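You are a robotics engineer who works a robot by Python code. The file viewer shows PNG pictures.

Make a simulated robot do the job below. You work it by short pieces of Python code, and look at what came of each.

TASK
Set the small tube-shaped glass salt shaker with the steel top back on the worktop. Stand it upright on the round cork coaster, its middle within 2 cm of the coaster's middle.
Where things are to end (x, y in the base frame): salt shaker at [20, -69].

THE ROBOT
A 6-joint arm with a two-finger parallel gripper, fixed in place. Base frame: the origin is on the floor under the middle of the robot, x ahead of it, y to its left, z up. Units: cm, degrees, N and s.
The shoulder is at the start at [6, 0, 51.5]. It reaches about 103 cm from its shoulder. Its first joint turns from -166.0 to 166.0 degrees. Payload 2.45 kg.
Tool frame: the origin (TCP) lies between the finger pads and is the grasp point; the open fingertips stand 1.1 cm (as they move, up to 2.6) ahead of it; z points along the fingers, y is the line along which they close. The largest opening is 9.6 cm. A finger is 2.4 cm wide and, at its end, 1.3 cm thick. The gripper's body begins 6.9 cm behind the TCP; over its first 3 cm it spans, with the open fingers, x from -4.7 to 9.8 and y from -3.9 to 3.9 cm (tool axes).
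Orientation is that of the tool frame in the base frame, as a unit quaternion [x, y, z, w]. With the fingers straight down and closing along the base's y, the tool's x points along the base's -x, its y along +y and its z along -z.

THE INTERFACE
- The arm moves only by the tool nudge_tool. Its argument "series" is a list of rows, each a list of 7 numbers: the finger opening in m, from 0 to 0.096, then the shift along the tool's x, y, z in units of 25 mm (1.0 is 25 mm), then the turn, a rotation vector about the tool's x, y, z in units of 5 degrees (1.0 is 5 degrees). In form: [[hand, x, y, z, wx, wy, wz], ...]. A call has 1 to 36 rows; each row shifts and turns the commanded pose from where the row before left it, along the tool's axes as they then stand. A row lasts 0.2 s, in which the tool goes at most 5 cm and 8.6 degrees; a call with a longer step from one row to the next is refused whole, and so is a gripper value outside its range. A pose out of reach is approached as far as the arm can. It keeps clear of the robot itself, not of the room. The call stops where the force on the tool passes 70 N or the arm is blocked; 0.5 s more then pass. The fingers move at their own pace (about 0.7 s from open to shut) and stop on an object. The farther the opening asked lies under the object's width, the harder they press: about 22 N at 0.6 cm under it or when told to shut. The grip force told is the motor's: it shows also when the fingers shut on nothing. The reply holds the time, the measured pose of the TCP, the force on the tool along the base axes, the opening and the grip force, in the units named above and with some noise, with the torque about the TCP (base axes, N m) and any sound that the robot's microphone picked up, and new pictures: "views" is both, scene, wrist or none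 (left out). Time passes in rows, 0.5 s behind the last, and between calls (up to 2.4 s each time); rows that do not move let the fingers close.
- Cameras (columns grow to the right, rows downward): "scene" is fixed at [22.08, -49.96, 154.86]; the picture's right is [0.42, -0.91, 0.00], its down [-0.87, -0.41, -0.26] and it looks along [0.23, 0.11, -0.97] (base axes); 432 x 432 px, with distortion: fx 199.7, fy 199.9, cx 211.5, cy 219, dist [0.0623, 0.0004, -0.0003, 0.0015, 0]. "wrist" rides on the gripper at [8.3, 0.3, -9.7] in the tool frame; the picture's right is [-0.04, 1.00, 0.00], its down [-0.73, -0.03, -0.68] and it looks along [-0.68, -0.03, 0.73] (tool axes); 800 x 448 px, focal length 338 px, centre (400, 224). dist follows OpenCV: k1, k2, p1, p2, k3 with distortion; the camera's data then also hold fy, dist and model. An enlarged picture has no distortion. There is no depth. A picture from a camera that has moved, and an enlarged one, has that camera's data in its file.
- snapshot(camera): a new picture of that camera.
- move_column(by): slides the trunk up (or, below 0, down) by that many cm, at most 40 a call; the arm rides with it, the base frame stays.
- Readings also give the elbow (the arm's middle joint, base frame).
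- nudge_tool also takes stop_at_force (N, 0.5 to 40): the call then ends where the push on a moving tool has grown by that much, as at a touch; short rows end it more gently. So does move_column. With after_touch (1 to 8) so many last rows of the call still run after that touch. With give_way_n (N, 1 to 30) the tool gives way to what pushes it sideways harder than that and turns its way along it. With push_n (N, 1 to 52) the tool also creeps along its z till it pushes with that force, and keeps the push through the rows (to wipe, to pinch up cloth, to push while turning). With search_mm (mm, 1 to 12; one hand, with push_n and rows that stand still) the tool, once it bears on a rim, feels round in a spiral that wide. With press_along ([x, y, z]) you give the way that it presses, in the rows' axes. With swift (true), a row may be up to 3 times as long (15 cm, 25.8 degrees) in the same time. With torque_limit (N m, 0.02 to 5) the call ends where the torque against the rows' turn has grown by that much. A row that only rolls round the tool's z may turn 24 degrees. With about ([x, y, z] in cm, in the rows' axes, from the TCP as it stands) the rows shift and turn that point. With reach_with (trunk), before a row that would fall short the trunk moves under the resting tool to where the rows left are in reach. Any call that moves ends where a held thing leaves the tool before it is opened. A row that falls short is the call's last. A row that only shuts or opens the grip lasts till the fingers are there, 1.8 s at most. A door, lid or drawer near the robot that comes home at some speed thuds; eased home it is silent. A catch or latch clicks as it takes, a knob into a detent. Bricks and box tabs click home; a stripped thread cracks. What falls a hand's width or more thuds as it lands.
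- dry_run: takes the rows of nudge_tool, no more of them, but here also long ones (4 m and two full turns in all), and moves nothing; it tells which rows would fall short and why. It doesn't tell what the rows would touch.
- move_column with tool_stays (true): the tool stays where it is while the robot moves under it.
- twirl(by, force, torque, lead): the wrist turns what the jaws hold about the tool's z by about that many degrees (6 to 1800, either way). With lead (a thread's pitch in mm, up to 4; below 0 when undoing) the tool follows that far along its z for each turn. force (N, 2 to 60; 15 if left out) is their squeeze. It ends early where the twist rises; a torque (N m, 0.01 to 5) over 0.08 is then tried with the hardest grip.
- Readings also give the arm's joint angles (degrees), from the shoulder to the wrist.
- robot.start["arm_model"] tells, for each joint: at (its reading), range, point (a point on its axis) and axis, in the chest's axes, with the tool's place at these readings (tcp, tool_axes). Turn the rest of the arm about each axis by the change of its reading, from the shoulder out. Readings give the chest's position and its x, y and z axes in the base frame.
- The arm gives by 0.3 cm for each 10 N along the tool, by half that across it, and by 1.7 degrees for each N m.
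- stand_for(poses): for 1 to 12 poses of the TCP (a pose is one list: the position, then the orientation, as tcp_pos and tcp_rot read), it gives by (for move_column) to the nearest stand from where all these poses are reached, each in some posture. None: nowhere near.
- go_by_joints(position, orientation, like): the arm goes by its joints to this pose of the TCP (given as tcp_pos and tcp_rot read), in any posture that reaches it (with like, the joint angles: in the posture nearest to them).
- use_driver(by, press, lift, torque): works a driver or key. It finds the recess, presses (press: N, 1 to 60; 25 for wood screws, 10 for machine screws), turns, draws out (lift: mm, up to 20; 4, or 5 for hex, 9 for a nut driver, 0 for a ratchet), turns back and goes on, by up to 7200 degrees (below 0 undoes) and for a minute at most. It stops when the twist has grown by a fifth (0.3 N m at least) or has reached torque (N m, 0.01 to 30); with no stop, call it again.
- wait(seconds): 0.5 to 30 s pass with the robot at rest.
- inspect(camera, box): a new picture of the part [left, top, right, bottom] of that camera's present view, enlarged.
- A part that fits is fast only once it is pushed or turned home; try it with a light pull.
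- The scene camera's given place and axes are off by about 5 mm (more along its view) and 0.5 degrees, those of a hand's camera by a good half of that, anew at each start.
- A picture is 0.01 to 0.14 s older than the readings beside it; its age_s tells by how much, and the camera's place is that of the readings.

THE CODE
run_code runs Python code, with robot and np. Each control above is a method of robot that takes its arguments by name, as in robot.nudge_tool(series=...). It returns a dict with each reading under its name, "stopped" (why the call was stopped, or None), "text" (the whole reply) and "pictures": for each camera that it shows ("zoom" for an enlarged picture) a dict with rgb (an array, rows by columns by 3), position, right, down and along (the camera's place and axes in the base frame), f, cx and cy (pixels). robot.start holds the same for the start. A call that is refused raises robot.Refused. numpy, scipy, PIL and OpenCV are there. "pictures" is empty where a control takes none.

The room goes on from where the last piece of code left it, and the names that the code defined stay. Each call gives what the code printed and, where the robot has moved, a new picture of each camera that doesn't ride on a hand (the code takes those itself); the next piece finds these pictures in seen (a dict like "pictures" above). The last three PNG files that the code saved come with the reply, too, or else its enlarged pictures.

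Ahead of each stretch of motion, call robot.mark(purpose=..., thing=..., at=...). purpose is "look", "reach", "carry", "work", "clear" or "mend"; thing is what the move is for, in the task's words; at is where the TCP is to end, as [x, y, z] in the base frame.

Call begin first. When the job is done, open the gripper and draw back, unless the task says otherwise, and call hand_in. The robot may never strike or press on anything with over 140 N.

Request:
begin()

```text
The code runs in /workdir/runs/start0.
t: 0.0
tcp_pos: [46.66, 13.81, 84.71]
tcp_rot: [0.0, 1.0, -0.001, 0.0]
ft_force: [0.2, -0.3, 0.7]
torque: [-0.03, -0.01, 0.04]
width: 9.6
grasp_force: 0.0
joint angles: [-18.6, 4.2, 0.0, 70.1, 0.0, 105.7, 18.6]
elbow: [12.67, 2.3, 92.92]
trunk travel left (down, up): [-5.0, 10.0]
chest position: [0.04, 0.0, 51.4]
chest axes: [[1.0, 0.0, 0.0], [0.0, 1.0, -0.0001], [0.0, 0.0001, 1.0]]
at 0 s; pictures: scene
```

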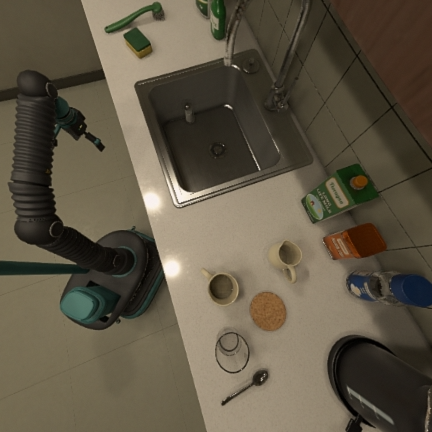

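```python
import json
from PIL import Image
s=robot.start
for k,v in s.items():
    if k!='pictures': print(k, v)
for k,v in s['pictures'].items():
    print(k,{a:b for a,b in v.items() if a!='rgb'})
z=robot.inspect(camera='scene',box=[152,77,224,149])
print({a:b for a,b in z['pictures']['zoom'].items() if a!='rgb'})
Image.fromarray(z['pictures']['zoom']['rgb']).save('a.png')
z2=robot.inspect(camera='scene',box=[120,30,330,240])
Image.fromarray(z2['pictures']['zoom']['rgb']).save('b.png')
z3=robot.inspect(camera='scene',box=[180,220,380,420])
Image.fromarray(z3['pictures']['zoom']['rgb']).save('c.png')
```

```text
stopped None
text t: 0.0
tcp_pos: [46.66, 13.81, 84.71]
tcp_rot: [0.0, 1.0, -0.001, 0.0]
ft_force: [0.2, -0.3, 0.7]
torque: [-0.03, -0.01, 0.04]
width: 9.6
grasp_force: 0.0
joint angles: [-18.6, 4.2, 0.0, 70.1, 0.0, 105.7, 18.6]
elbow: [12.67, 2.3, 92.92]
trunk travel left (down, up): [-5.0, 10.0]
chest position: [0.04, 0.0, 51.4]
chest axes: [[1.0, 0.0, 0.0], [0.0, 1.0, -0.0001], [0.0, 0.0001, 1.0]]
t 0.0
tcp_pos [46.66, 13.81, 84.71]
tcp_rot [0.0, 1.0, -0.001, 0.0]
ft_force [0.2, -0.3, 0.7]
torque [-0.03, -0.01, 0.04]
width 9.6
grasp_force 0.0
joint angles [-18.6, 4.2, 0.0, 70.1, 0.0, 105.7, 18.6]
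elbow [12.67, 2.3, 92.92]
trunk travel left (down, up) [-5.0, 10.0]
chest position [0.04, 0.0, 51.4]
chest axes [[1.0, 0.0, 0.0], [0.0, 1.0, -0.0001], [0.0, 0.0001, 1.0]]
arm_model {'at': [-18.65, 4.23, 0.0, 70.08, 0.0, 105.69, 18.65], 'range': [[-164.0, 164.0], [-84.0, 118.0], [0.0, 0.0], [2.0, 147.0], [-164.0, 164.0], [-115.0, 115.0], [-172.0, 172.0]], 'point': [[6.0, 0.0, -17.49], [6.0, -0.01, 0.01], [6.87, 0.29, 12.45], [12.69, 2.25, 41.2], [22.87, 5.68, 48.38], [46.69, 13.72, 55.44], [46.69, 13.72, 48.44]], 'axis': [[0.0, 0.0001, -1.0], [-0.3197, 0.9475, 0.0001], [0.0, 0.0, 0.0], [-0.3197, 0.9475, 0.0001], [0.9122, 0.3078, 0.2706], [-0.3197, 0.9475, 0.0001], [0.0001, 0.0002, -1.0]], 'slides': [False, False, False, False, False, False, False], 'tcp': [46.69, 13.72, 33.28], 'tool_axes': [[-1.0, 0.0, -0.0001], [0.0, 1.0, 0.0002], [0.0001, 0.0002, -1.0]]}
scene {'position': array([ 22.08, -49.96, 154.86]), 'right': array([ 0.424 , -0.9056,  0.    ]), 'down': array([-0.8748, -0.4096, -0.2587]), 'along': array([ 0.2343,  0.1097, -0.9659]), 'f': 199.7, 'cx': 211.5, 'cy': 219.0, 'fy': 199.9, 'dist': array([ 0.0623,  0.0004, -0.0003,  0.0015,  0.    ]), 'model': 'radial', 'age_s': 0.07}
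wrist {'position': array([38.42, 14.02, 94.46]), 'right': array([ 4.010e-02,  9.992e-01, -1.000e-04]), 'down': array([ 0.7332, -0.0294,  0.6795]), 'along': array([ 0.679 , -0.0274, -0.7337]), 'f': 337.8, 'cx': 400.0, 'cy': 224.0, 'age_s': 0.021}
{'position': array([ 22.08, -49.96, 154.86]), 'right': array([ 0.424 , -0.9056,  0.    ]), 'down': array([-0.8748, -0.4096, -0.2587]), 'along': array([ 0.2343,  0.1097, -0.9659]), 'f': 1211.3, 'cx': 356.8, 'cy': 842.8, 'age_s': 0.07}
at 0 s; pictures: a.png, b.png, c.png
```

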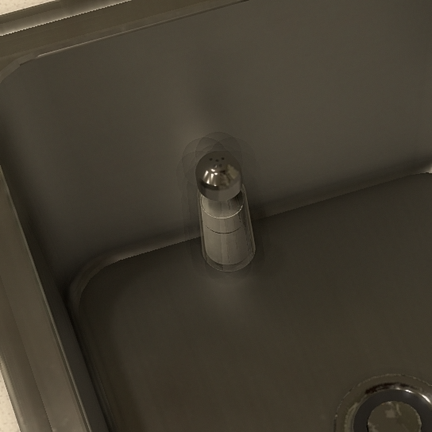

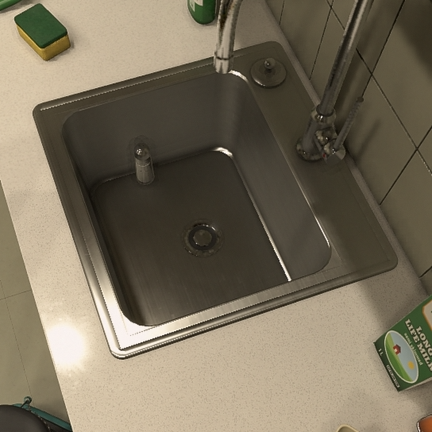

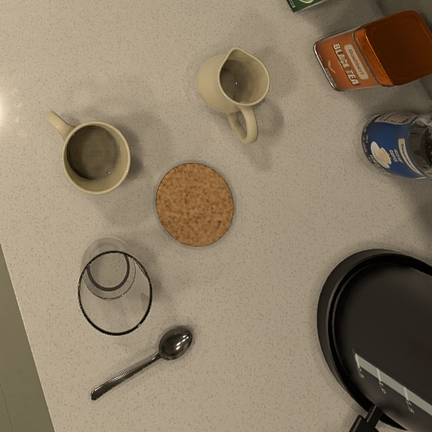

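```python
w=robot.snapshot(camera='wrist')
Image.fromarray(w['pictures']['wrist']['rgb']).save('a.png')
sc=robot.snapshot(camera='scene')['pictures']['scene']
Image.fromarray(sc['rgb']).resize((1296,1296),Image.LANCZOS).save('b.png')
import cv2
def ray(p,u,v):
    if 'dist' in p and p['dist'] is not None:
        K=np.array([[p['f'],0,p['cx']],[0,p.get('fy',p['f']),p['cy']],[0,0,1]])
        x,y=cv2.undistortPoints(np.array([[[u,v]]],float),K,np.array(p['dist'],float))[0,0]
    else:
        x=(u-p['cx'])/p['f'];y=(v-p['cy'])/p['f']
    d=np.array(p['along'])+x*np.array(p['right'])+y*np.array(p['down'])
    return np.array(p['position'],float),d/np.linalg.norm(d)
def atz(p,u,v,z):
    o,d=ray(p,u,v);return o+d*(z-o[2])/d[2]
def proj(p,P):
    q=np.array(P,float)-p['position']
    x=q@p['right']/(q@p['along']);y=q@p['down']/(q@p['along'])
    if 'dist' in p:
        k1,k2,p1,p2,k3=p['dist'];r2=x*x+y*y;g=1+k1*r2+k2*r2**2+k3*r2**3
        x,y=x*g+2*p1*x*y+p2*(r2+2*x*x),y*g+p1*(r2+2*y*y)+2*p2*x*y
    return np.array([p['cx']+p['f']*x,p['cy']+p.get('fy',p['f'])*y])
Z1=z['pictures']['zoom'];Z2=z2['pictures']['zoom'];Z3=z3['pictures']['zoom']
for h in (70,75,80,85,90,92,95):
    print(h,atz(Z3,195,204,h).round(1),atz(Z3,156,204,h).round(1),atz(Z1,229,252,h-18).round(1))
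```

```text
70 [ 18.7 -75.6  70. ] [ 15.9 -69.4  70. ] [97.6 -0.3 52. ]
75 [ 18.9 -74.1  75. ] [ 16.2 -68.3  75. ] [93.9 -2.8 57. ]
80 [ 19.1 -72.6  80. ] [ 16.6 -67.1  80. ] [90.2 -5.2 62. ]
85 [ 19.3 -71.1  85. ] [ 17. -66.  85.] [86.6 -7.6 67. ]
90 [ 19.5 -69.6  90. ] [ 17.3 -64.8  90. ] [ 82.9 -10.   72. ]
92 [ 19.6 -69.   92. ] [ 17.5 -64.4  92. ] [ 81.4 -11.   74. ]
95 [ 19.7 -68.1  95. ] [ 17.7 -63.7  95. ] [ 79.2 -12.4  77. ]
at 0 s; pictures: a.png, b.png
```

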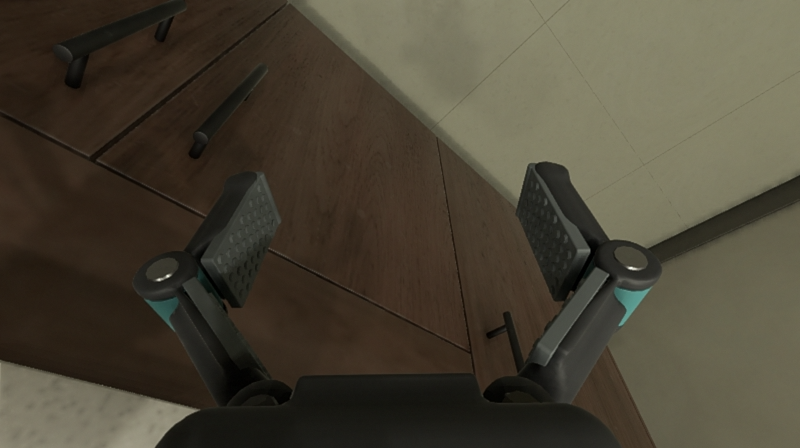

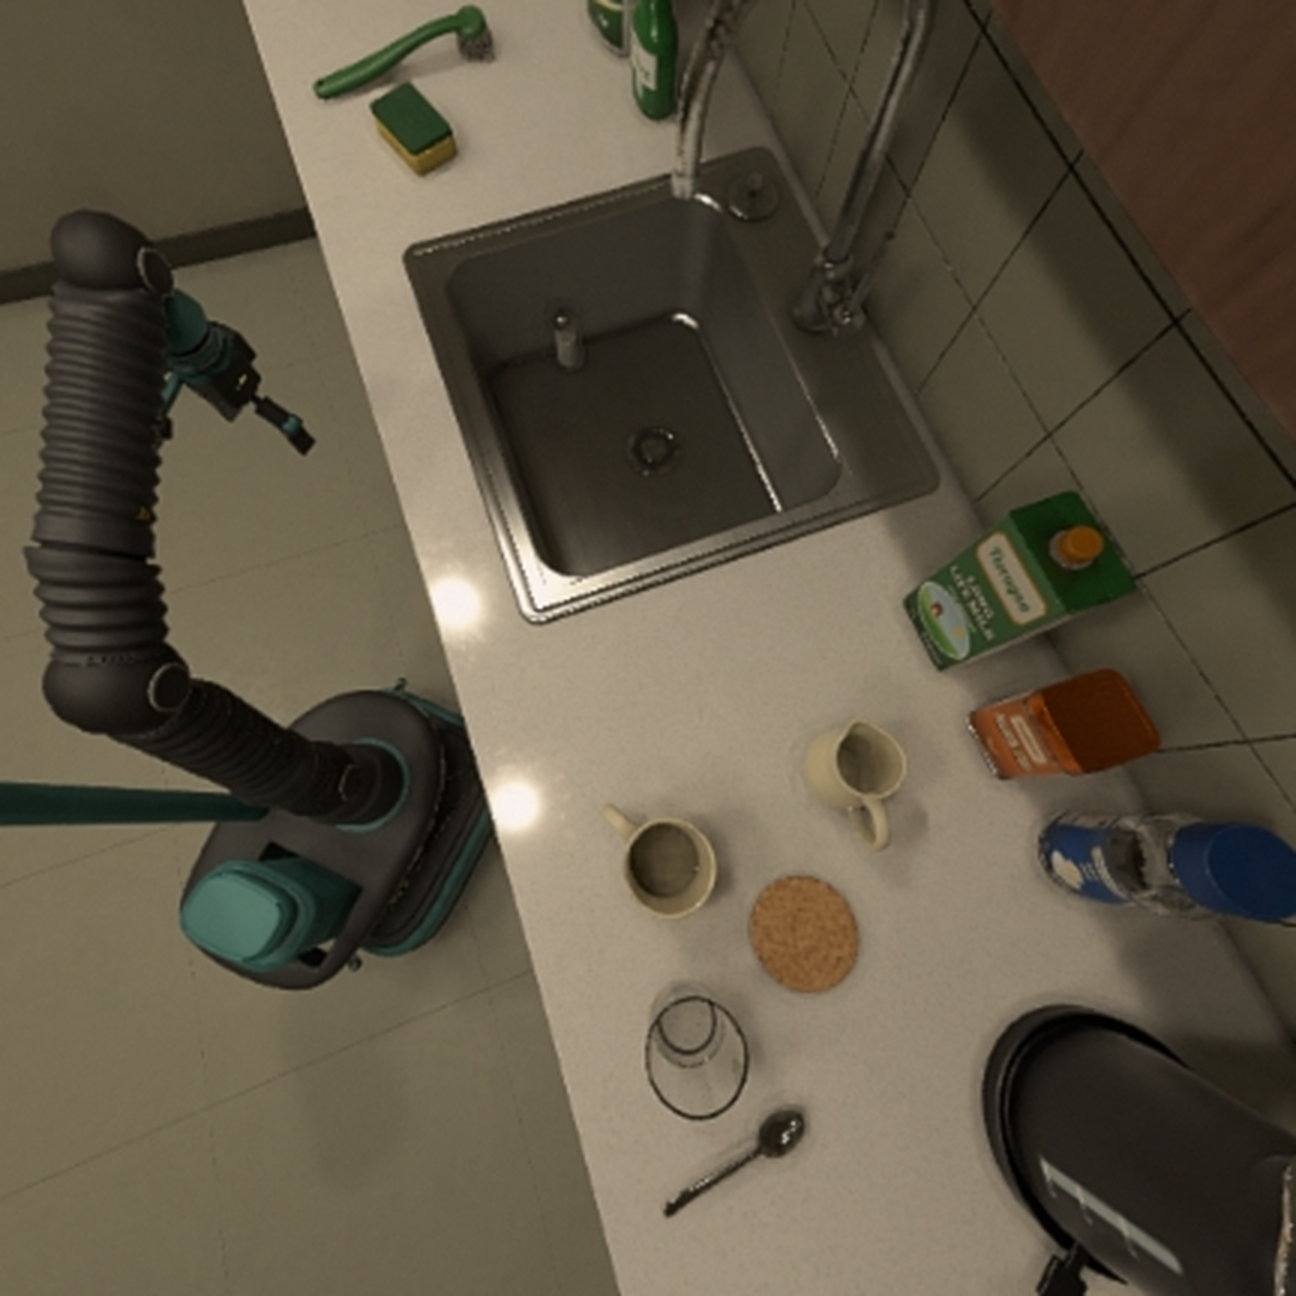

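```python
W0=w['pictures']['wrist']
for H in (88,90,92):
    print('H',H)
    a=atz(sc,243/3,0,H);b=atz(sc,620/3,1295/3,H);print('edge',a.round(1),b.round(1), np.degrees(np.arctan2(*(a-b)[1::-1])))
    print('wrist edge',atz(W0,0,361,H).round(1),atz(W0,195,408,H).round(1))
    e=(a-b)/np.linalg.norm(a-b);n=np.array([e[1],-e[0],0]);print(e,n,a@n,atz(W0,0,361,H)@n,atz(W0,195,408,H)@n)
    for nm,uv in dict(c1=(33,107),c2=(280,41),c3=(400,266),c4=(116,360),i1=(58,113),i2=(243,65),i3=(338,262),i4=(130,332),tap=(312,148)).items():
        P=atz(Z2,*uv,H);print(nm,P.round(1),round(P@e,1),round(P@n,1))
zz=robot.inspect(camera='scene',box=[200,0,330,130]);Z4=zz['pictures']['zoom']
Image.fromarray(Z4['rgb']).resize((864,864),Image.LANCZOS).save('a.png')
Image.fromarray(Z2['rgb']).resize((1296,1296),Image.LANCZOS).save('b.png')
Image.fromarray(Z1['rgb']).resize((1296,1296),Image.LANCZOS).save('c.png')
```

```text
H 88
edge [103.7  51.5  88. ] [-13.5 -65.2  88. ] 44.86068888908938
wrist edge [51.5 -3.2 88. ] [57.2  2.5 88. ]
[0.70882398 0.70538541 0.        ] [ 0.70538541 -0.70882398  0.        ] 36.657222694478406 38.62732398997082 38.56109381445668
c1 [76.7 10.3 88. ] 61.7 46.8
c2 [114.1 -28.   88. ] 61.1 100.3
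c3 [ 73.7 -67.3  88. ] 4.7 99.7
c4 [ 36.5 -29.6  88. ] 5.0 46.7
i1 [77.6  5.  88. ] 58.5 51.1
i2 [104.7 -23.5  88. ] 57.6 90.5
i3 [ 69.7 -57.   88. ] 9.2 89.6
i4 [ 42.  -29.4  88. ] 9.0 50.5
tap [ 91.1 -44.   88. ] 33.6 95.4
H 90
edge [101.3  48.5  90. ] [-12.5 -64.7  90. ] 44.86068888908938
wrist edge [47.5  2.1 90. ] [51.4  6.  90. ]
[0.70882398 0.70538541 0.        ] [ 0.70538541 -0.70882398  0.        ] 37.08589553004014 31.982082876107516 31.93635739889497
c1 [75.1  8.5 90. ] 59.3 46.9
c2 [111.3 -28.7  90. ] 58.7 98.9
c3 [ 72.1 -66.8  90. ] 4.0 98.2
c4 [ 36.1 -30.2  90. ] 4.3 46.9
i1 [75.9  3.4 90. ] 56.2 51.1
i2 [102.2 -24.3  90. ] 55.3 89.4
i3 [ 68.3 -56.8  90. ] 8.3 88.5
i4 [ 41.4 -30.   90. ] 8.2 50.5
tap [ 89.  -44.1  90. ] 32.0 94.1
H 92
edge [98.8 45.4 92. ] [-11.4 -64.3  92. ] 44.860688889089374
wrist edge [43.4  7.5 92. ] [45.6  9.6 92. ]
[0.70882398 0.70538541 0.        ] [ 0.70538541 -0.70882398  0.        ] 37.51456836560186 25.33684176224422 25.31162098333326
c1 [73.5  6.7 92. ] 56.8 47.1
c2 [108.6 -29.3  92. ] 56.3 97.4
c3 [ 70.6 -66.3  92. ] 3.3 96.8
c4 [ 35.7 -30.8  92. ] 3.6 47.0
i1 [74.2  1.7 92. ] 53.9 51.1
i2 [ 99.8 -25.1  92. ] 53.0 88.2
i3 [ 66.9 -56.6  92. ] 7.5 87.3
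i4 [ 40.8 -30.6  92. ] 7.3 50.5
tap [ 87.  -44.3  92. ] 30.4 92.8
at 0 s; pictures: a.png, b.png, c.png
```

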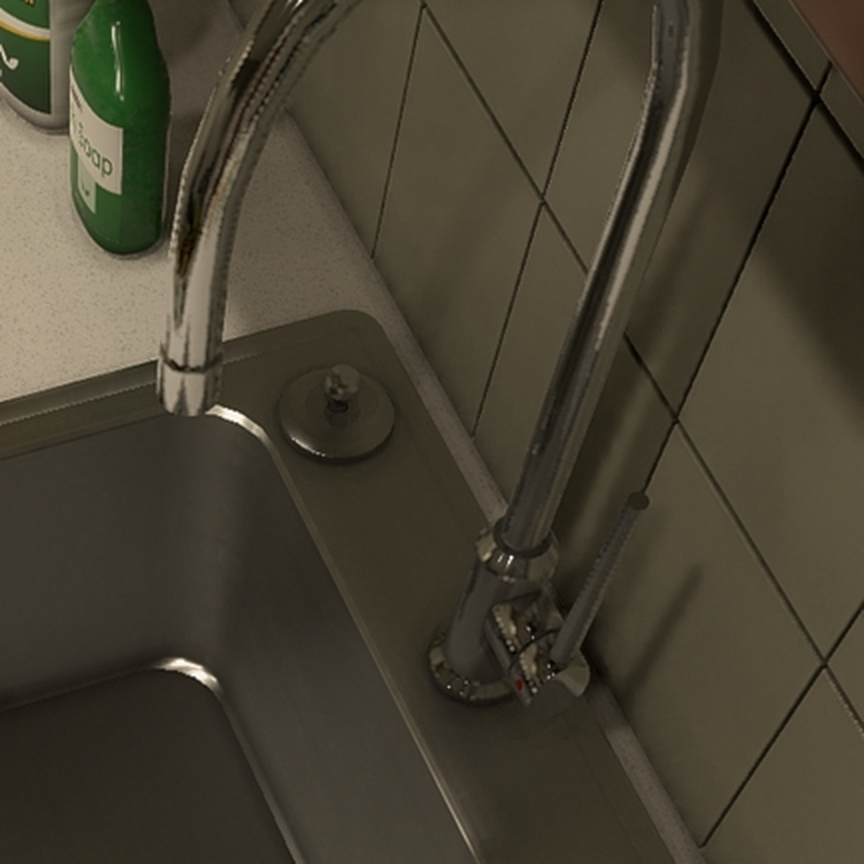

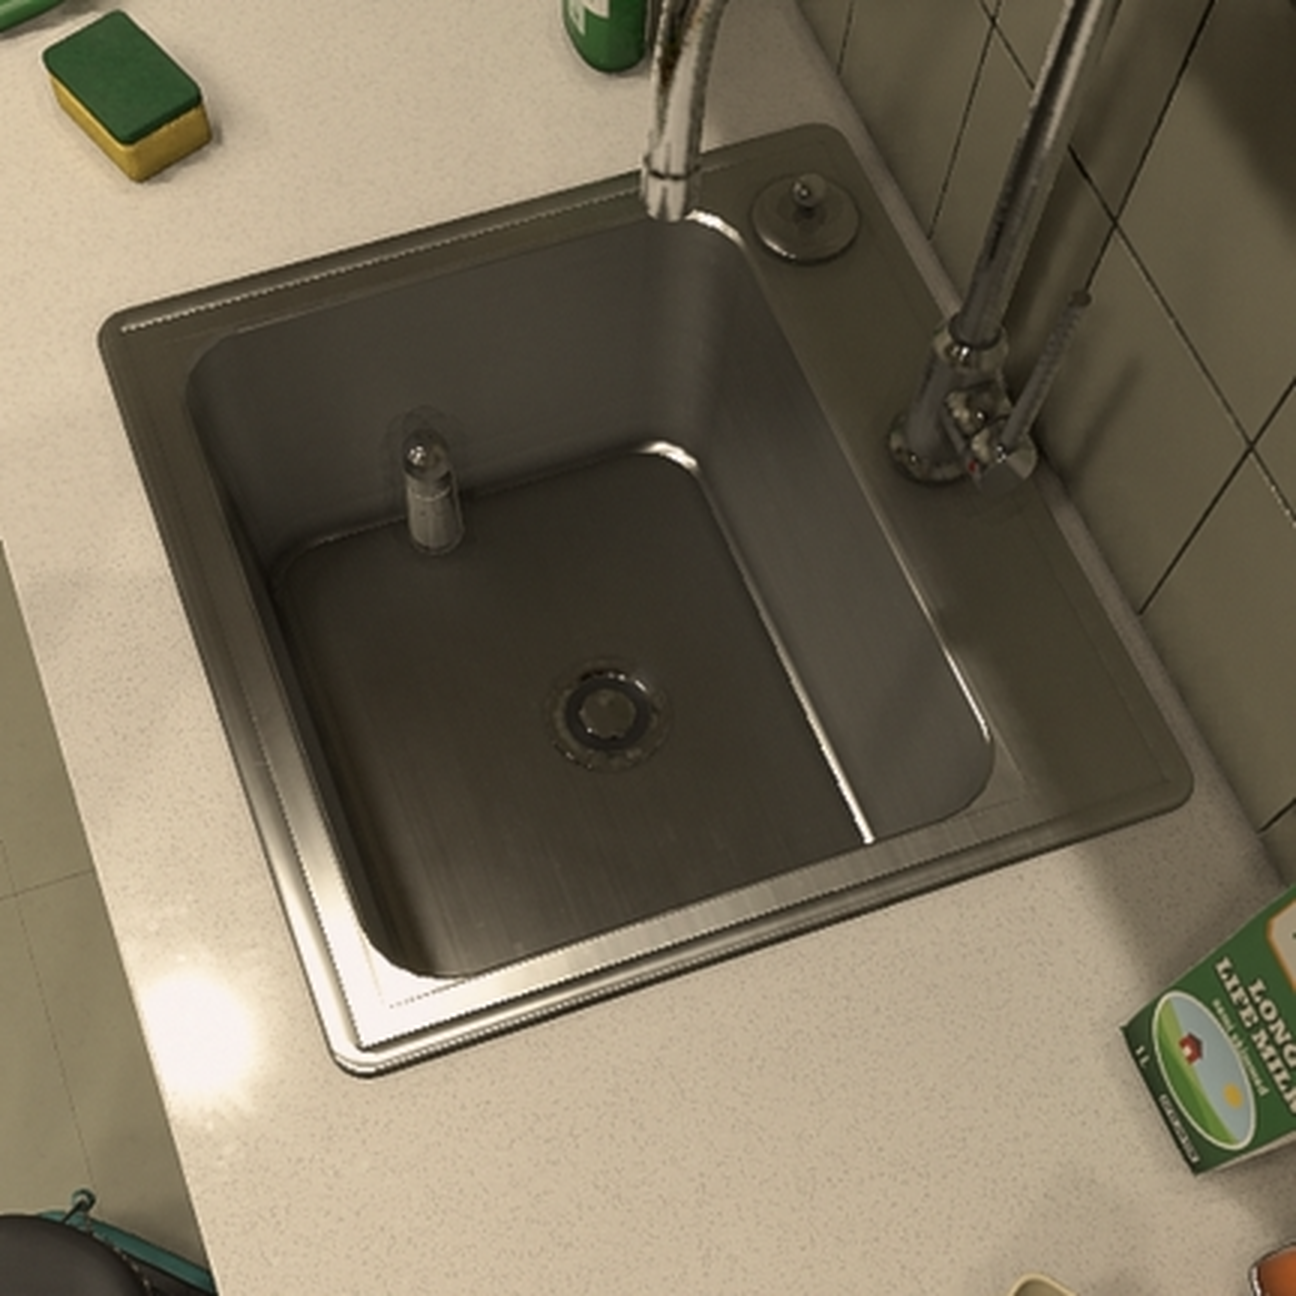

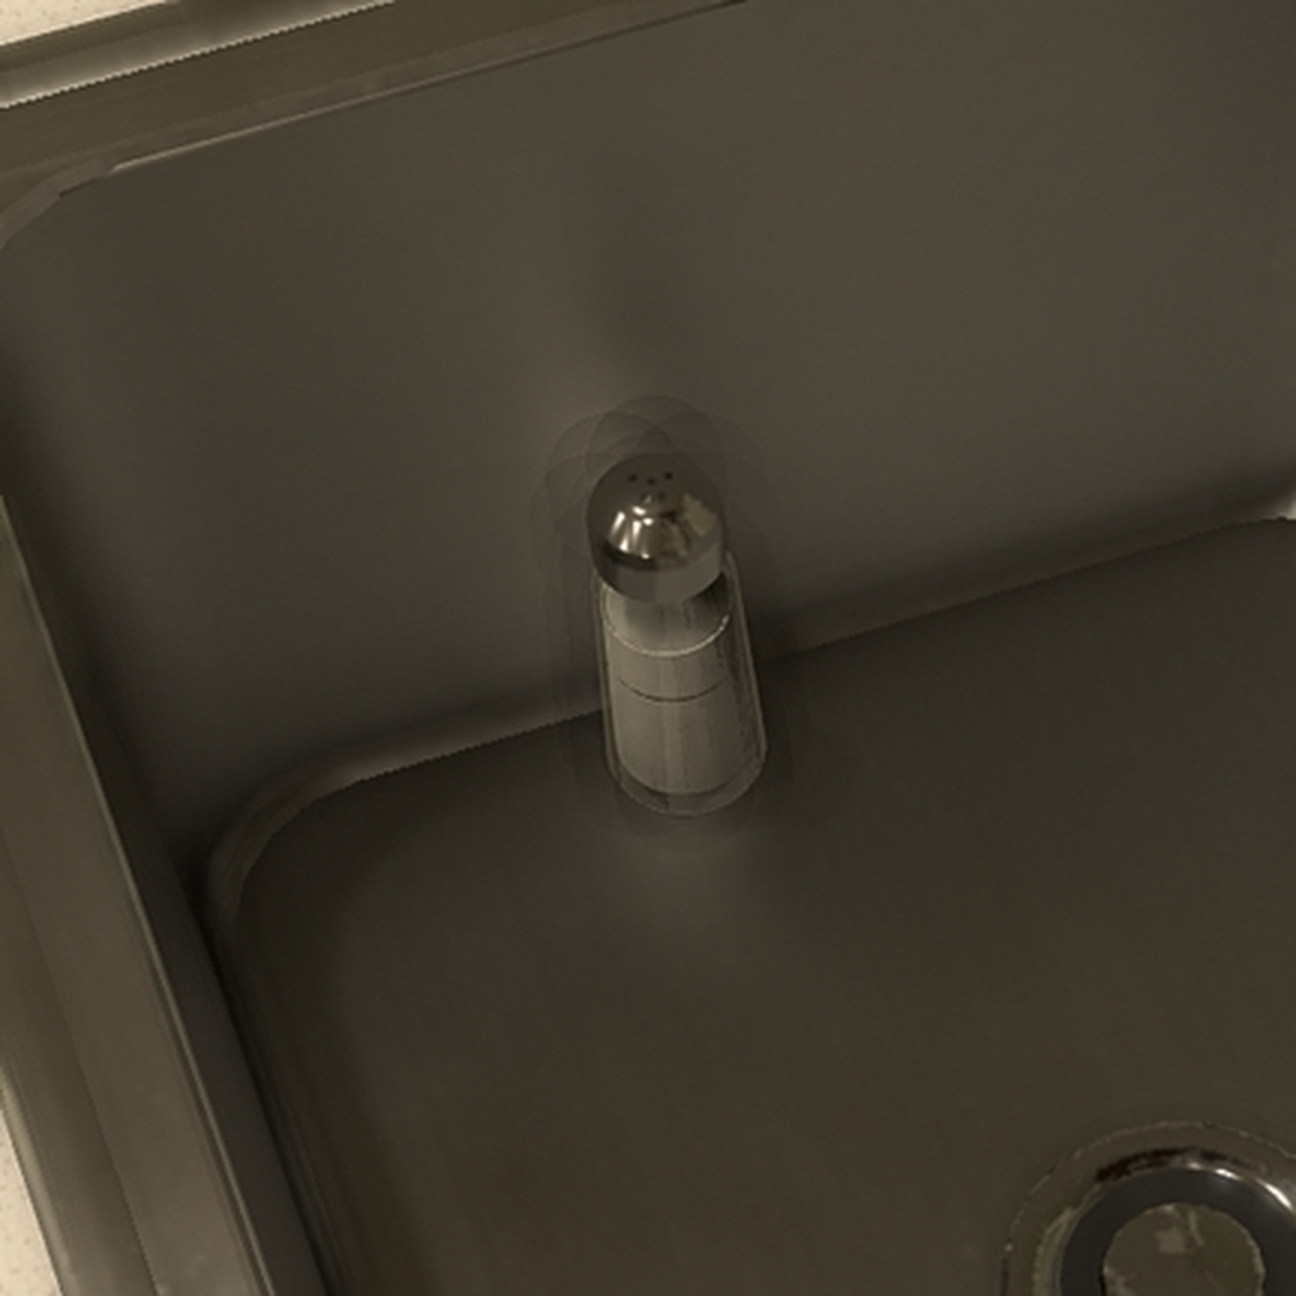

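```python
e=np.array([np.sqrt(.5),np.sqrt(.5),0]);n=np.array([np.sqrt(.5),-np.sqrt(.5),0])
def en(P): return np.array([P@e,P@n,P[2]]).round(1)
H=91.5
print('rim')
for nm,uv in dict(left1=(400,290),left2=(620,228),front1=(200,450),front2=(350,890),back1=(800,370),back2=(960,670),right1=(560,950),right2=(900,832)).items():
    print(nm,en(atz(Z2,uv[0]/3,uv[1]/3,H)))
for zb in (70,72,74,76,78):
    print('zb',zb)
    for nm,uv in dict(left1=(350,537),left2=(600,460),front1=(290,620),back1=(730,540),back2=(862,835),drain=(608,717)).items():
        print('  ',nm,en(atz(Z2,uv[0]/3,uv[1]/3,zb)),end='')
    B=atz(Z1,686/3,750/3,zb);print('\n   base',en(B),B.round(1))
    o,d=ray(Z1,652/3,480/3);t=((B-o)[:2]@d[:2])/(d[:2]@d[:2]);T=o+t*d;print('   top',en(T),'dia',162/3/Z1['f']*((B-o)@Z1['along']))
for nm,uv,h in [('coaster',(195,204),92),('mug',(96,157),100),('glassrim',(115,292),104),('glassbase',(108,266),92),('jug',(244,78),101),('jughandle',(248,135),98),('kettle',(320,310),93)]:
    print(nm,en(atz(Z3,*uv,h)),atz(Z3,*uv,h).round(1))
for h in (105,110,115,120,125): print('spout',en(atz(Z2,666/3,215/3,h)))
```

```text
rim
left1 [53.2 65.9 91.5]
left2 [53.2 80.9 91.5]
front1 [45.5 50.5 91.5]
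front2 [14.1 50.4 91.5]
back1 [38.6 87.5 91.5]
back2 [15.4 87.9 91.5]
right1 [ 6.8 60.1 91.5]
right2 [ 7.  80.4 91.5]
zb 70
   left1 [55.3 59.4 70. ]   left2 [55.5 80.9 70. ]   front1 [49.5 52.7 70. ]   back1 [44.7 88.1 70. ]   back2 [16.9 87.6 70. ]   drain [32.8 73.2 70. ]
   base [53.5 66.1 70. ] [84.5 -8.9 70. ]
   top [53.4 66.2 79.3] dia 4.507013248853706
zb 72
   left1 [53.6 59.2 72. ]   left2 [53.8 80.2 72. ]   front1 [47.9 52.6 72. ]   back1 [43.1 87.2 72. ]   back2 [16.  86.7 72. ]   drain [31.6 72.7 72. ]
   base [51.7 65.7 72. ] [83.  -9.9 72. ]
   top [51.7 65.8 81.1] dia 4.400790923874831
zb 74
   left1 [51.8 59.  74. ]   left2 [52.  79.5 74. ]   front1 [46.2 52.6 74. ]   back1 [41.6 86.3 74. ]   back2 [15.1 85.9 74. ]   drain [30.3 72.1 74. ]
   base [50.  65.4 74. ] [ 81.6 -10.8  74. ]
   top [50.  65.4 82.9] dia 4.294568598895955
zb 76
   left1 [50.  58.8 76. ]   left2 [50.2 78.8 76. ]   front1 [44.6 52.5 76. ]   back1 [40.1 85.4 76. ]   back2 [14.3 85.  76. ]   drain [29.1 71.6 76. ]
   base [48.3 65.  76. ] [ 80.1 -11.8  76. ]
   top [48.3 65.1 84.7] dia 4.1883462739170785
zb 78
   left1 [48.3 58.6 78. ]   left2 [48.4 78.1 78. ]   front1 [43.  52.5 78. ]   back1 [38.6 84.6 78. ]   back2 [13.4 84.1 78. ]   drain [27.8 71.1 78. ]
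   base [46.6 64.6 78. ] [ 78.6 -12.8  78. ]
   top [46.5 64.7 86.5] dia 4.082123948938203
coaster [-34.9  62.6  92. ] [ 19.6 -69.   92. ]
mug [-24.4  52.4 100. ] [ 19.8 -54.3 100. ]
glassrim [-36.7  49.5 104. ] [  9.1 -61.  104. ]
glassbase [-37.8  49.4  92. ] [  8.2 -61.7  92. ]
jug [-22.   72.1 101. ] [ 35.4 -66.6 101. ]
jughandle [-28.5  70.8  98. ] [ 29.9 -70.2  98. ]
kettle [-50.6  71.8  93. ] [ 15.  -86.6  93. ]
spout [ 37.6  77.  105. ]
spout [ 31.9  74.4 110. ]
spout [ 26.1  71.8 115. ]
spout [ 20.4  69.2 120. ]
spout [ 14.6  66.6 125. ]
at 0 s; pictures: none, as the robot has not moved
```

```python
from scipy.spatial.transform import Rotation as R, Slerp
from scipy.optimize import least_squares
AM=robot.start['arm_model']
q0=np.array(AM['at']);PT=np.array(AM['point']);AX=np.array(AM['axis']);tcp0=np.array(AM['tcp']);TA=np.array(AM['tool_axes']).T
def fk(q,chest=np.array([0.04,0,51.4])):
    Rm=np.eye(3);t=np.zeros(3);fr=[]
    for i in range(7):
        if np.linalg.norm(AX[i])>0.5:
            Ri=R.from_rotvec(AX[i]/np.linalg.norm(AX[i])*np.radians(q[i]-q0[i])).as_matrix()
            t=t+Rm@(PT[i]-Ri@PT[i]);Rm=Rm@Ri
        fr.append((Rm.copy(),t+chest))
    pts=np.array([fr[i][0]@PT[i]+fr[i][1] for i in range(7)])
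    return Rm@tcp0+t+chest,Rm@TA,pts,fr
p,Rt,pts,fr=fk(q0);print(p,Rt.round(2),pts)
za=robot.inspect(camera='scene',box=[0,50,170,220])['pictures']['zoom']
zb_=robot.inspect(camera='scene',box=[0,170,170,340])['pictures']['zoom']
def ov(P,name):
    im=np.array(Image.fromarray(P['rgb']).resize((1296,1296),Image.LANCZOS));im=np.clip(im*1.6,0,255).astype(np.uint8)
    L=list(pts[1:])+[p]
    for a,b in zip(L[:-1],L[1:]):
        A=proj(P,a)*3;B=proj(P,b)*3
        cv2.line(im,tuple(A.astype(int)),tuple(B.astype(int)),(255,0,0),1);cv2.circle(im,tuple(A.astype(int)),4,(255,255,0),-1)
    for c in [pts[3],pts[4],(pts[4]+pts[5])/2,pts[5],pts[6]]:
        d=c-P['position'];d/=np.linalg.norm(d);u=np.cross(d,[0,0,1]);u/=np.linalg.norm(u);v=np.cross(d,u)
        cv2.polylines(im,[np.array([proj(P,c+4.5*(u*np.cos(a)+v*np.sin(a)))*3 for a in np.linspace(0,6.28,40)]).astype(np.int32)],True,(0,255,255),1)
    Image.fromarray(im).save(name)
ov(za,'a.png');ov(zb_,'b.png')
```

```text
[46.73 13.72 84.68] [[-1.  0.  0.]
 [ 0.  1.  0.]
 [-0.  0. -1.]] [[ 6.0400e+00  0.0000e+00  3.3910e+01]
 [ 6.0400e+00 -1.0000e-02  5.1410e+01]
 [ 6.9100e+00  2.9000e-01  6.3850e+01]
 [ 1.2730e+01  2.2500e+00  9.2600e+01]
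 [ 2.2910e+01  5.6800e+00  9.9780e+01]
 [ 4.6730e+01  1.3720e+01  1.0684e+02]
 [ 4.6730e+01  1.3720e+01  9.9840e+01]]
at 0 s; pictures: a.png, b.png
```

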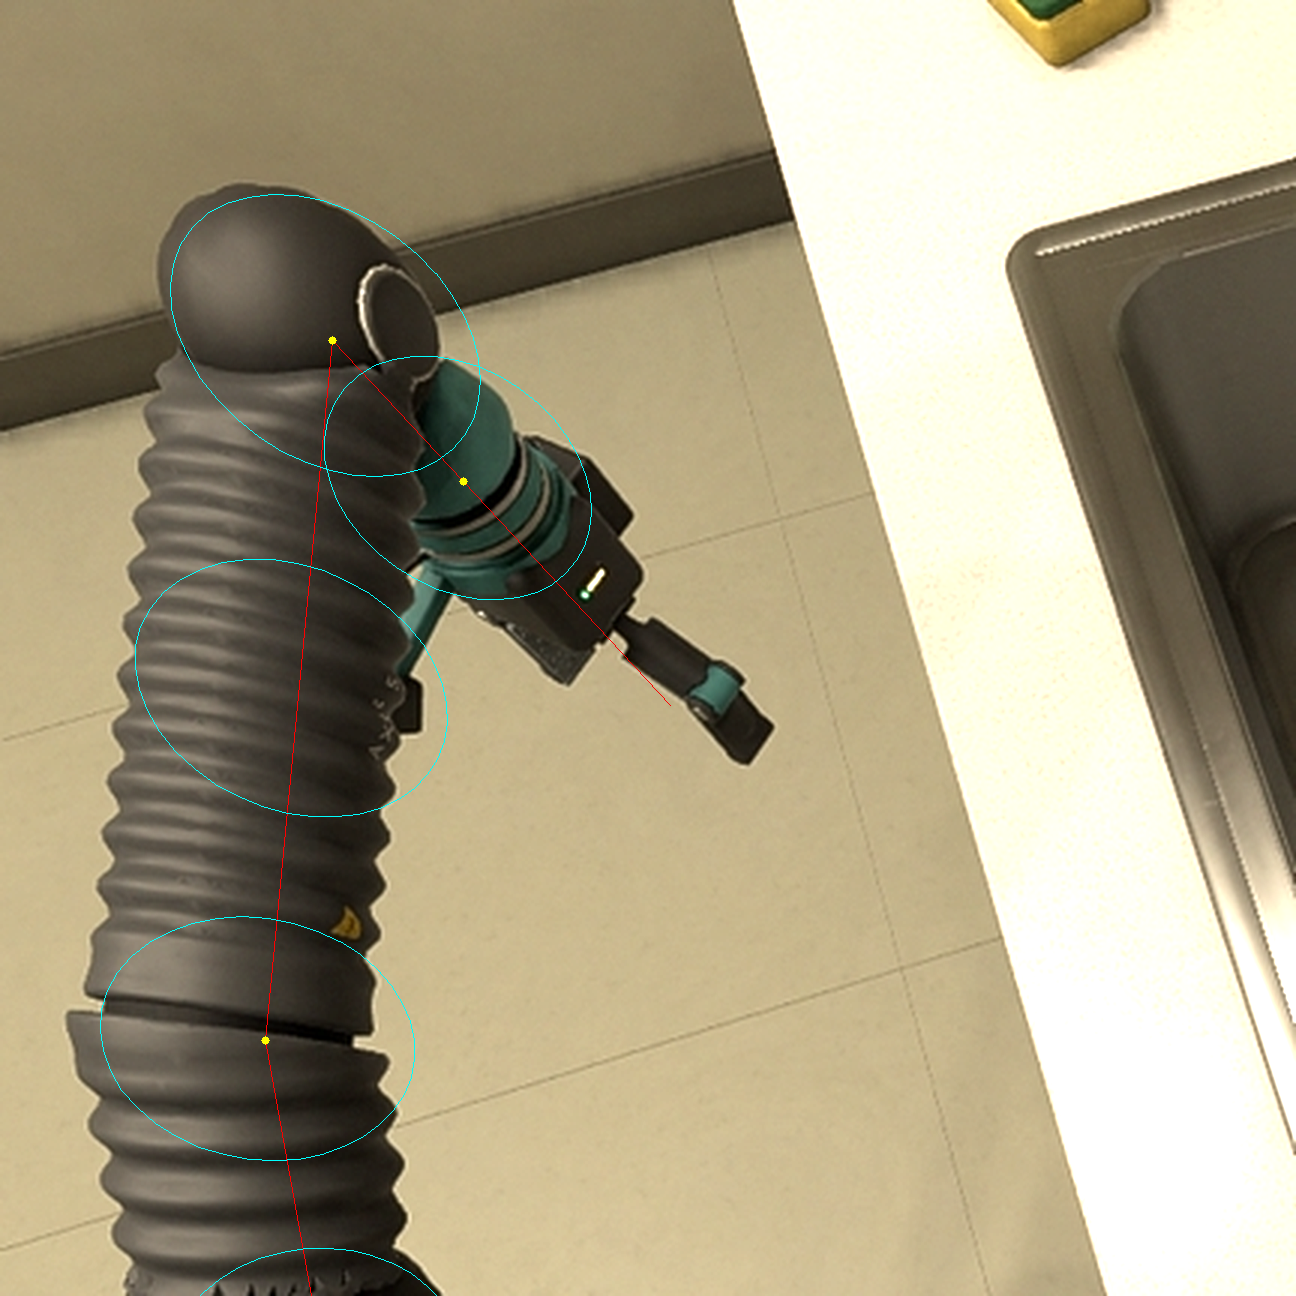

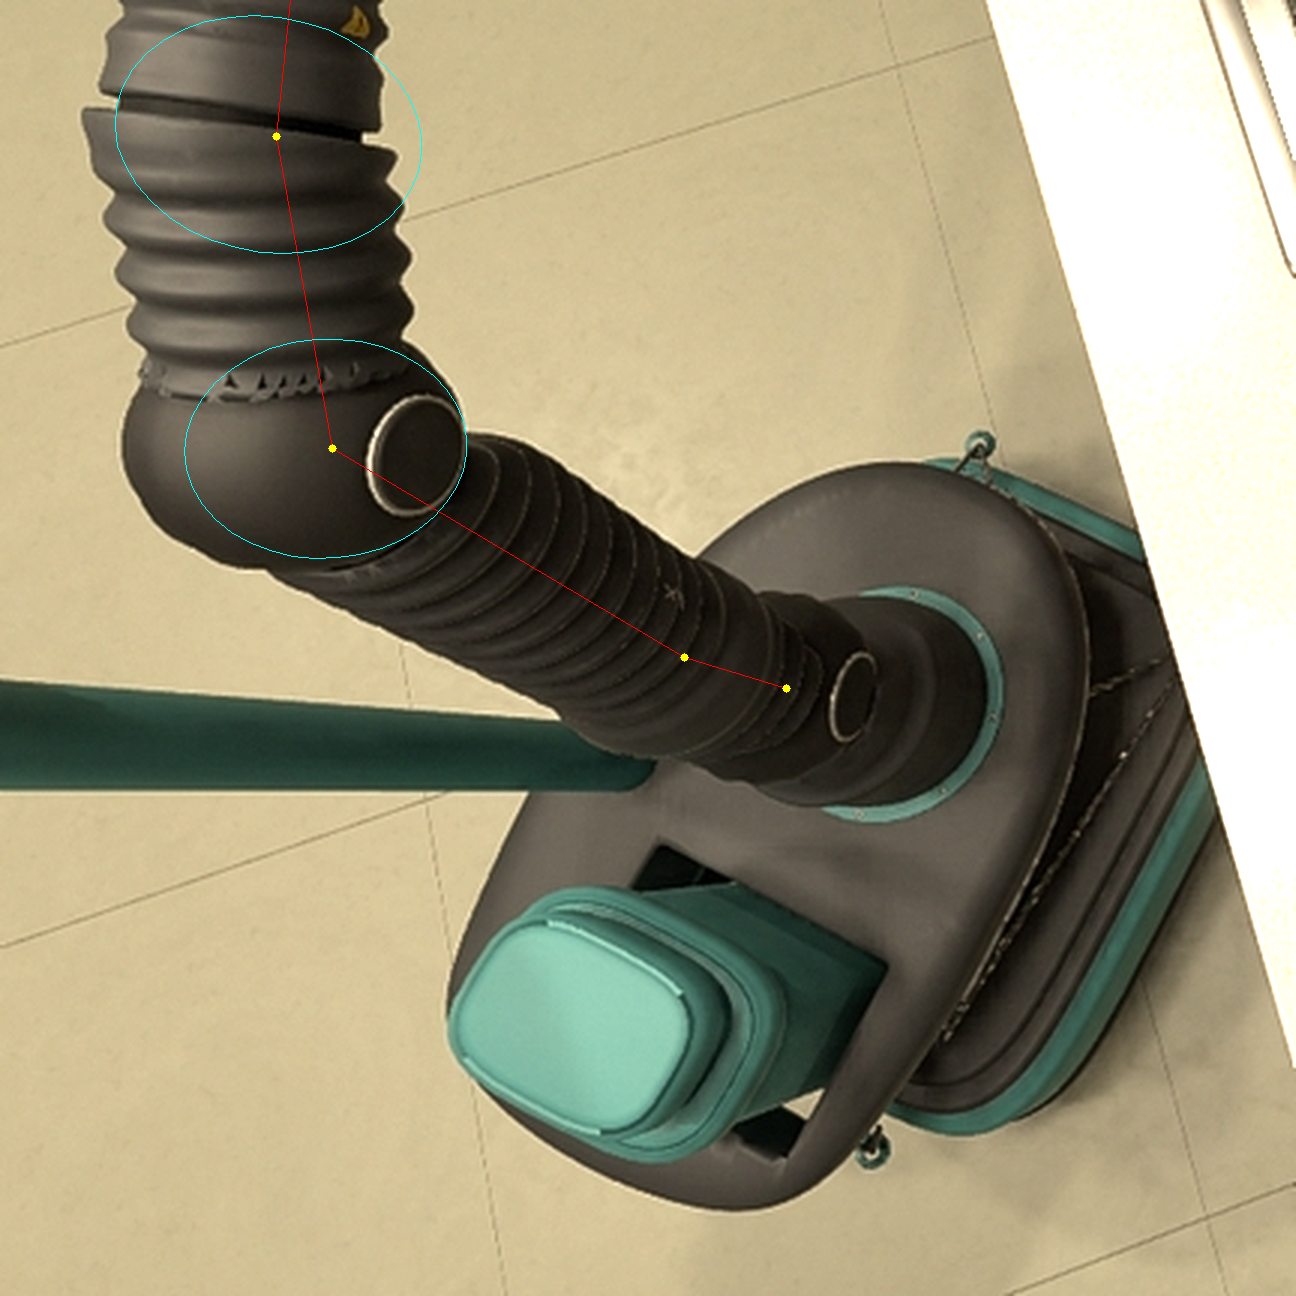

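```python
def ori(yaw,tilt):
    a=np.array([np.cos(np.radians(yaw)),np.sin(np.radians(yaw)),0]);t=np.radians(tilt)
    zt=a*np.sin(t)+np.array([0,0,-np.cos(t)]);y=np.array([-a[1],a[0],0]);return np.column_stack([np.cross(y,zt),y,zt])
idx=[0,1,3,4,5,6];rg=np.array(AM['range'])
def ik(P,Rd,qs,cz):
    ch=np.array([0.04,0,cz])
    def f(x):
        q=np.zeros(7);q[idx]=x;p,Rt,_,_=fk(q,ch)
        return np.r_[p-P,30*R.from_matrix(Rd.T@Rt).as_rotvec()]
    r=least_squares(f,np.clip(np.array(qs)[idx],rg[idx,0]+.01,rg[idx,1]-.01),bounds=(rg[idx,0],rg[idx,1]))
    q=np.zeros(7);q[idx]=r.x;return q,np.linalg.norm(r.fun)
def dcounter(P,H=92):
    E,N,Z=P@e,P@n,P[2]
    inside=min(53.2-E,E-6.9,N-50.5,87.7-N)
    out=37.3-N
    h=max(inside,out)
    if h>0:
        d=np.hypot(h,max(Z-H,0))
        if inside>0:d=min(d,Z-74.5)
        return d
    return Z-H
def clear(q,cz):
    p,Rt,pts,fr=fk(q,np.array([0.04,0,cz]))
    ax=(pts[5]-pts[4]);ax/=np.linalg.norm(ax)
    fa=min(dcounter(pts[5]-ax*s)-4.5 for s in np.linspace(0,38,40))
    el=dcounter(pts[3])-5
    u=pts[2]-pts[1];u/=np.linalg.norm(u)
    ua=min(dcounter(pts[1]+u*s)-5.5 for s in np.linspace(0,40,20))
    body=min(dcounter(p+Rt@np.array([x,y,zz])) for x in(-4.7,4.7) for y in (-3.9,3.9) for zz in (-6.9,-10,-14))
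    cam=min(dcounter(p+Rt@np.array([x,y,zz])) for x in(10.5,) for y in (-4.5,4.5) for zz in (-6.9,-13))
    return np.round([fa,el,ua,body,cam],1)
S=e*49.6+n*65.3
for yaw in (45,35,25,15):
    for tilt in (20,25,30,35,40,45,50):
        q,er=ik(S+[0,0,81],ori(yaw,tilt),q0,61.4)
        print(yaw,tilt,q.round(0),round(er,2),clear(q,61.4))
```

```text
45 20 [ 13.  55.   0.  11.  17. 100. -53.] 1.6 [-8.7 -2.9 -0.3  2.3  8.4]
45 25 [ 14.  55.   0.  11.  22.  99. -53.] 0.65 [-9.3 -3.4 -0.8  2.5  7.9]
45 30 [ 16.  50.   0.  23.  26.  91. -56.] 0.0 [-6.1 -2.   0.8  3.   7.2]
45 35 [ 17.  45.   0.  34.  31.  84. -61.] 0.0 [-3.4 -0.4  2.6  3.7  6.1]
45 40 [ 18.  42.   0.  42.  36.  78. -65.] 0.0 [-2.1  0.6  3.7  4.4  5. ]
45 45 [ 19.  40.   0.  47.  41.  74. -69.] 0.0 [-1.3  1.3  4.5  5.2  4. ]
45 50 [ 20.  38.   0.  52.  47.  71. -74.] 0.0 [-1.1  1.9  5.1  5.9  2.9]
35 20 [ 13.  55.   0.  11.  15.  99. -43.] 0.85 [-8.5 -2.6 -0.   1.3  7.2]
35 25 [ 14.  50.   0.  22.  19.  91. -46.] 0.0 [-5.4 -1.3  1.5  1.6  7.8]
35 30 [ 15.  43.   0.  36.  23.  81. -49.] 0.0 [-2.3  0.8  3.8  2.3  7.2]
35 35 [ 16.  40.   0.  44.  27.  74. -53.] 0.0 [-0.7  2.1  5.2  3.   6.1]
35 40 [ 17.  37.   0.  50.  33.  69. -57.] 0.0 [0.2 3.1 6.4 3.7 5. ]
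35 45 [ 18.  35.   0.  56.  39.  64. -62.] 0.0 [0.4 4.  7.4 4.5 4. ]
35 50 [ 19.  33.   0.  61.  45.  60. -68.] 0.0 [-0.3  4.8  8.2  5.2  2.9]
25 20 [ 12.  54.   0.  11.  12.  97. -33.] 0.23 [-7.9 -2.2  0.3  0.4  5.5]
25 25 [ 13.  44.   0.  32.  15.  83. -37.] 0.0 [-2.4  1.   3.9  1.   5.4]
25 30 [ 14.  40.   0.  43.  19.  74. -40.] 0.0 [-0.3  2.8  5.8  1.7  5.2]
25 35 [ 14.  36.   0.  50.  23.  67. -44.] 0.0 [0.9 4.2 7.4 2.4 5.1]
25 40 [ 15.  33.   0.  57.  29.  61. -48.] 0.0 [1.5 5.4 8.7 3.1 5. ]
25 45 [ 16.  31.   0.  62.  35.  55. -53.] 0.0 [0.8 6.5 9.8 3.7 4. ]
25 50 [ 17.  29.   0.  67.  42.  50. -60.] 0.0 [-0.1  7.4 10.7  4.4  2.9]
15 20 [ 11.  49.   0.  22.   9.  91. -24.] 0.0 [-4.5 -0.2  2.4 -2.9  3.7]
15 25 [ 12.  42.   0.  38.  11.  78. -27.] 0.0 [-0.9  2.5  5.4  0.5  3.4]
15 30 [ 12.  37.   0.  47.  14.  69. -29.] 0.0 [0.9 4.3 7.4 1.1 3.1]
15 35 [ 13.  34.   0.  55.  18.  61. -32.] 0.0 [1.8 5.9 9.1 1.7 2.9]
15 40 [ 14.  31.   0.  61.  22.  54. -36.] 0.0 [ 1.7  7.4 10.6  2.4  2.7]
15 45 [ 14.  28.   0.  67.  28.  47. -41.] 0.0 [ 0.9  8.6 11.8  3.   2.6]
15 50 [ 15.  27.   0.  72.  35.  41. -48.] 0.0 [-0.2  9.6 12.8  3.6  2.5]
at 0 s; pictures: none, as the robot has not moved
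```

```python
G=robot.inspect(camera='scene',box=[196,314,268,386])['pictures']['zoom']
M=robot.inspect(camera='scene',box=[190,252,262,324])['pictures']['zoom']
Hh=robot.inspect(camera='scene',box=[40,85,112,157])['pictures']['zoom']
for P,nm,g in((G,'a.png',1.2),(M,'b.png',1.2),(Hh,'c.png',2)):
    im=np.array(Image.fromarray(P['rgb']).resize((1296,1296),Image.LANCZOS));Image.fromarray(np.clip(im*float(g),0,255).astype(np.uint8)).save(nm)
```

```text
at 0 s; pictures: a.png, b.png, c.png
```

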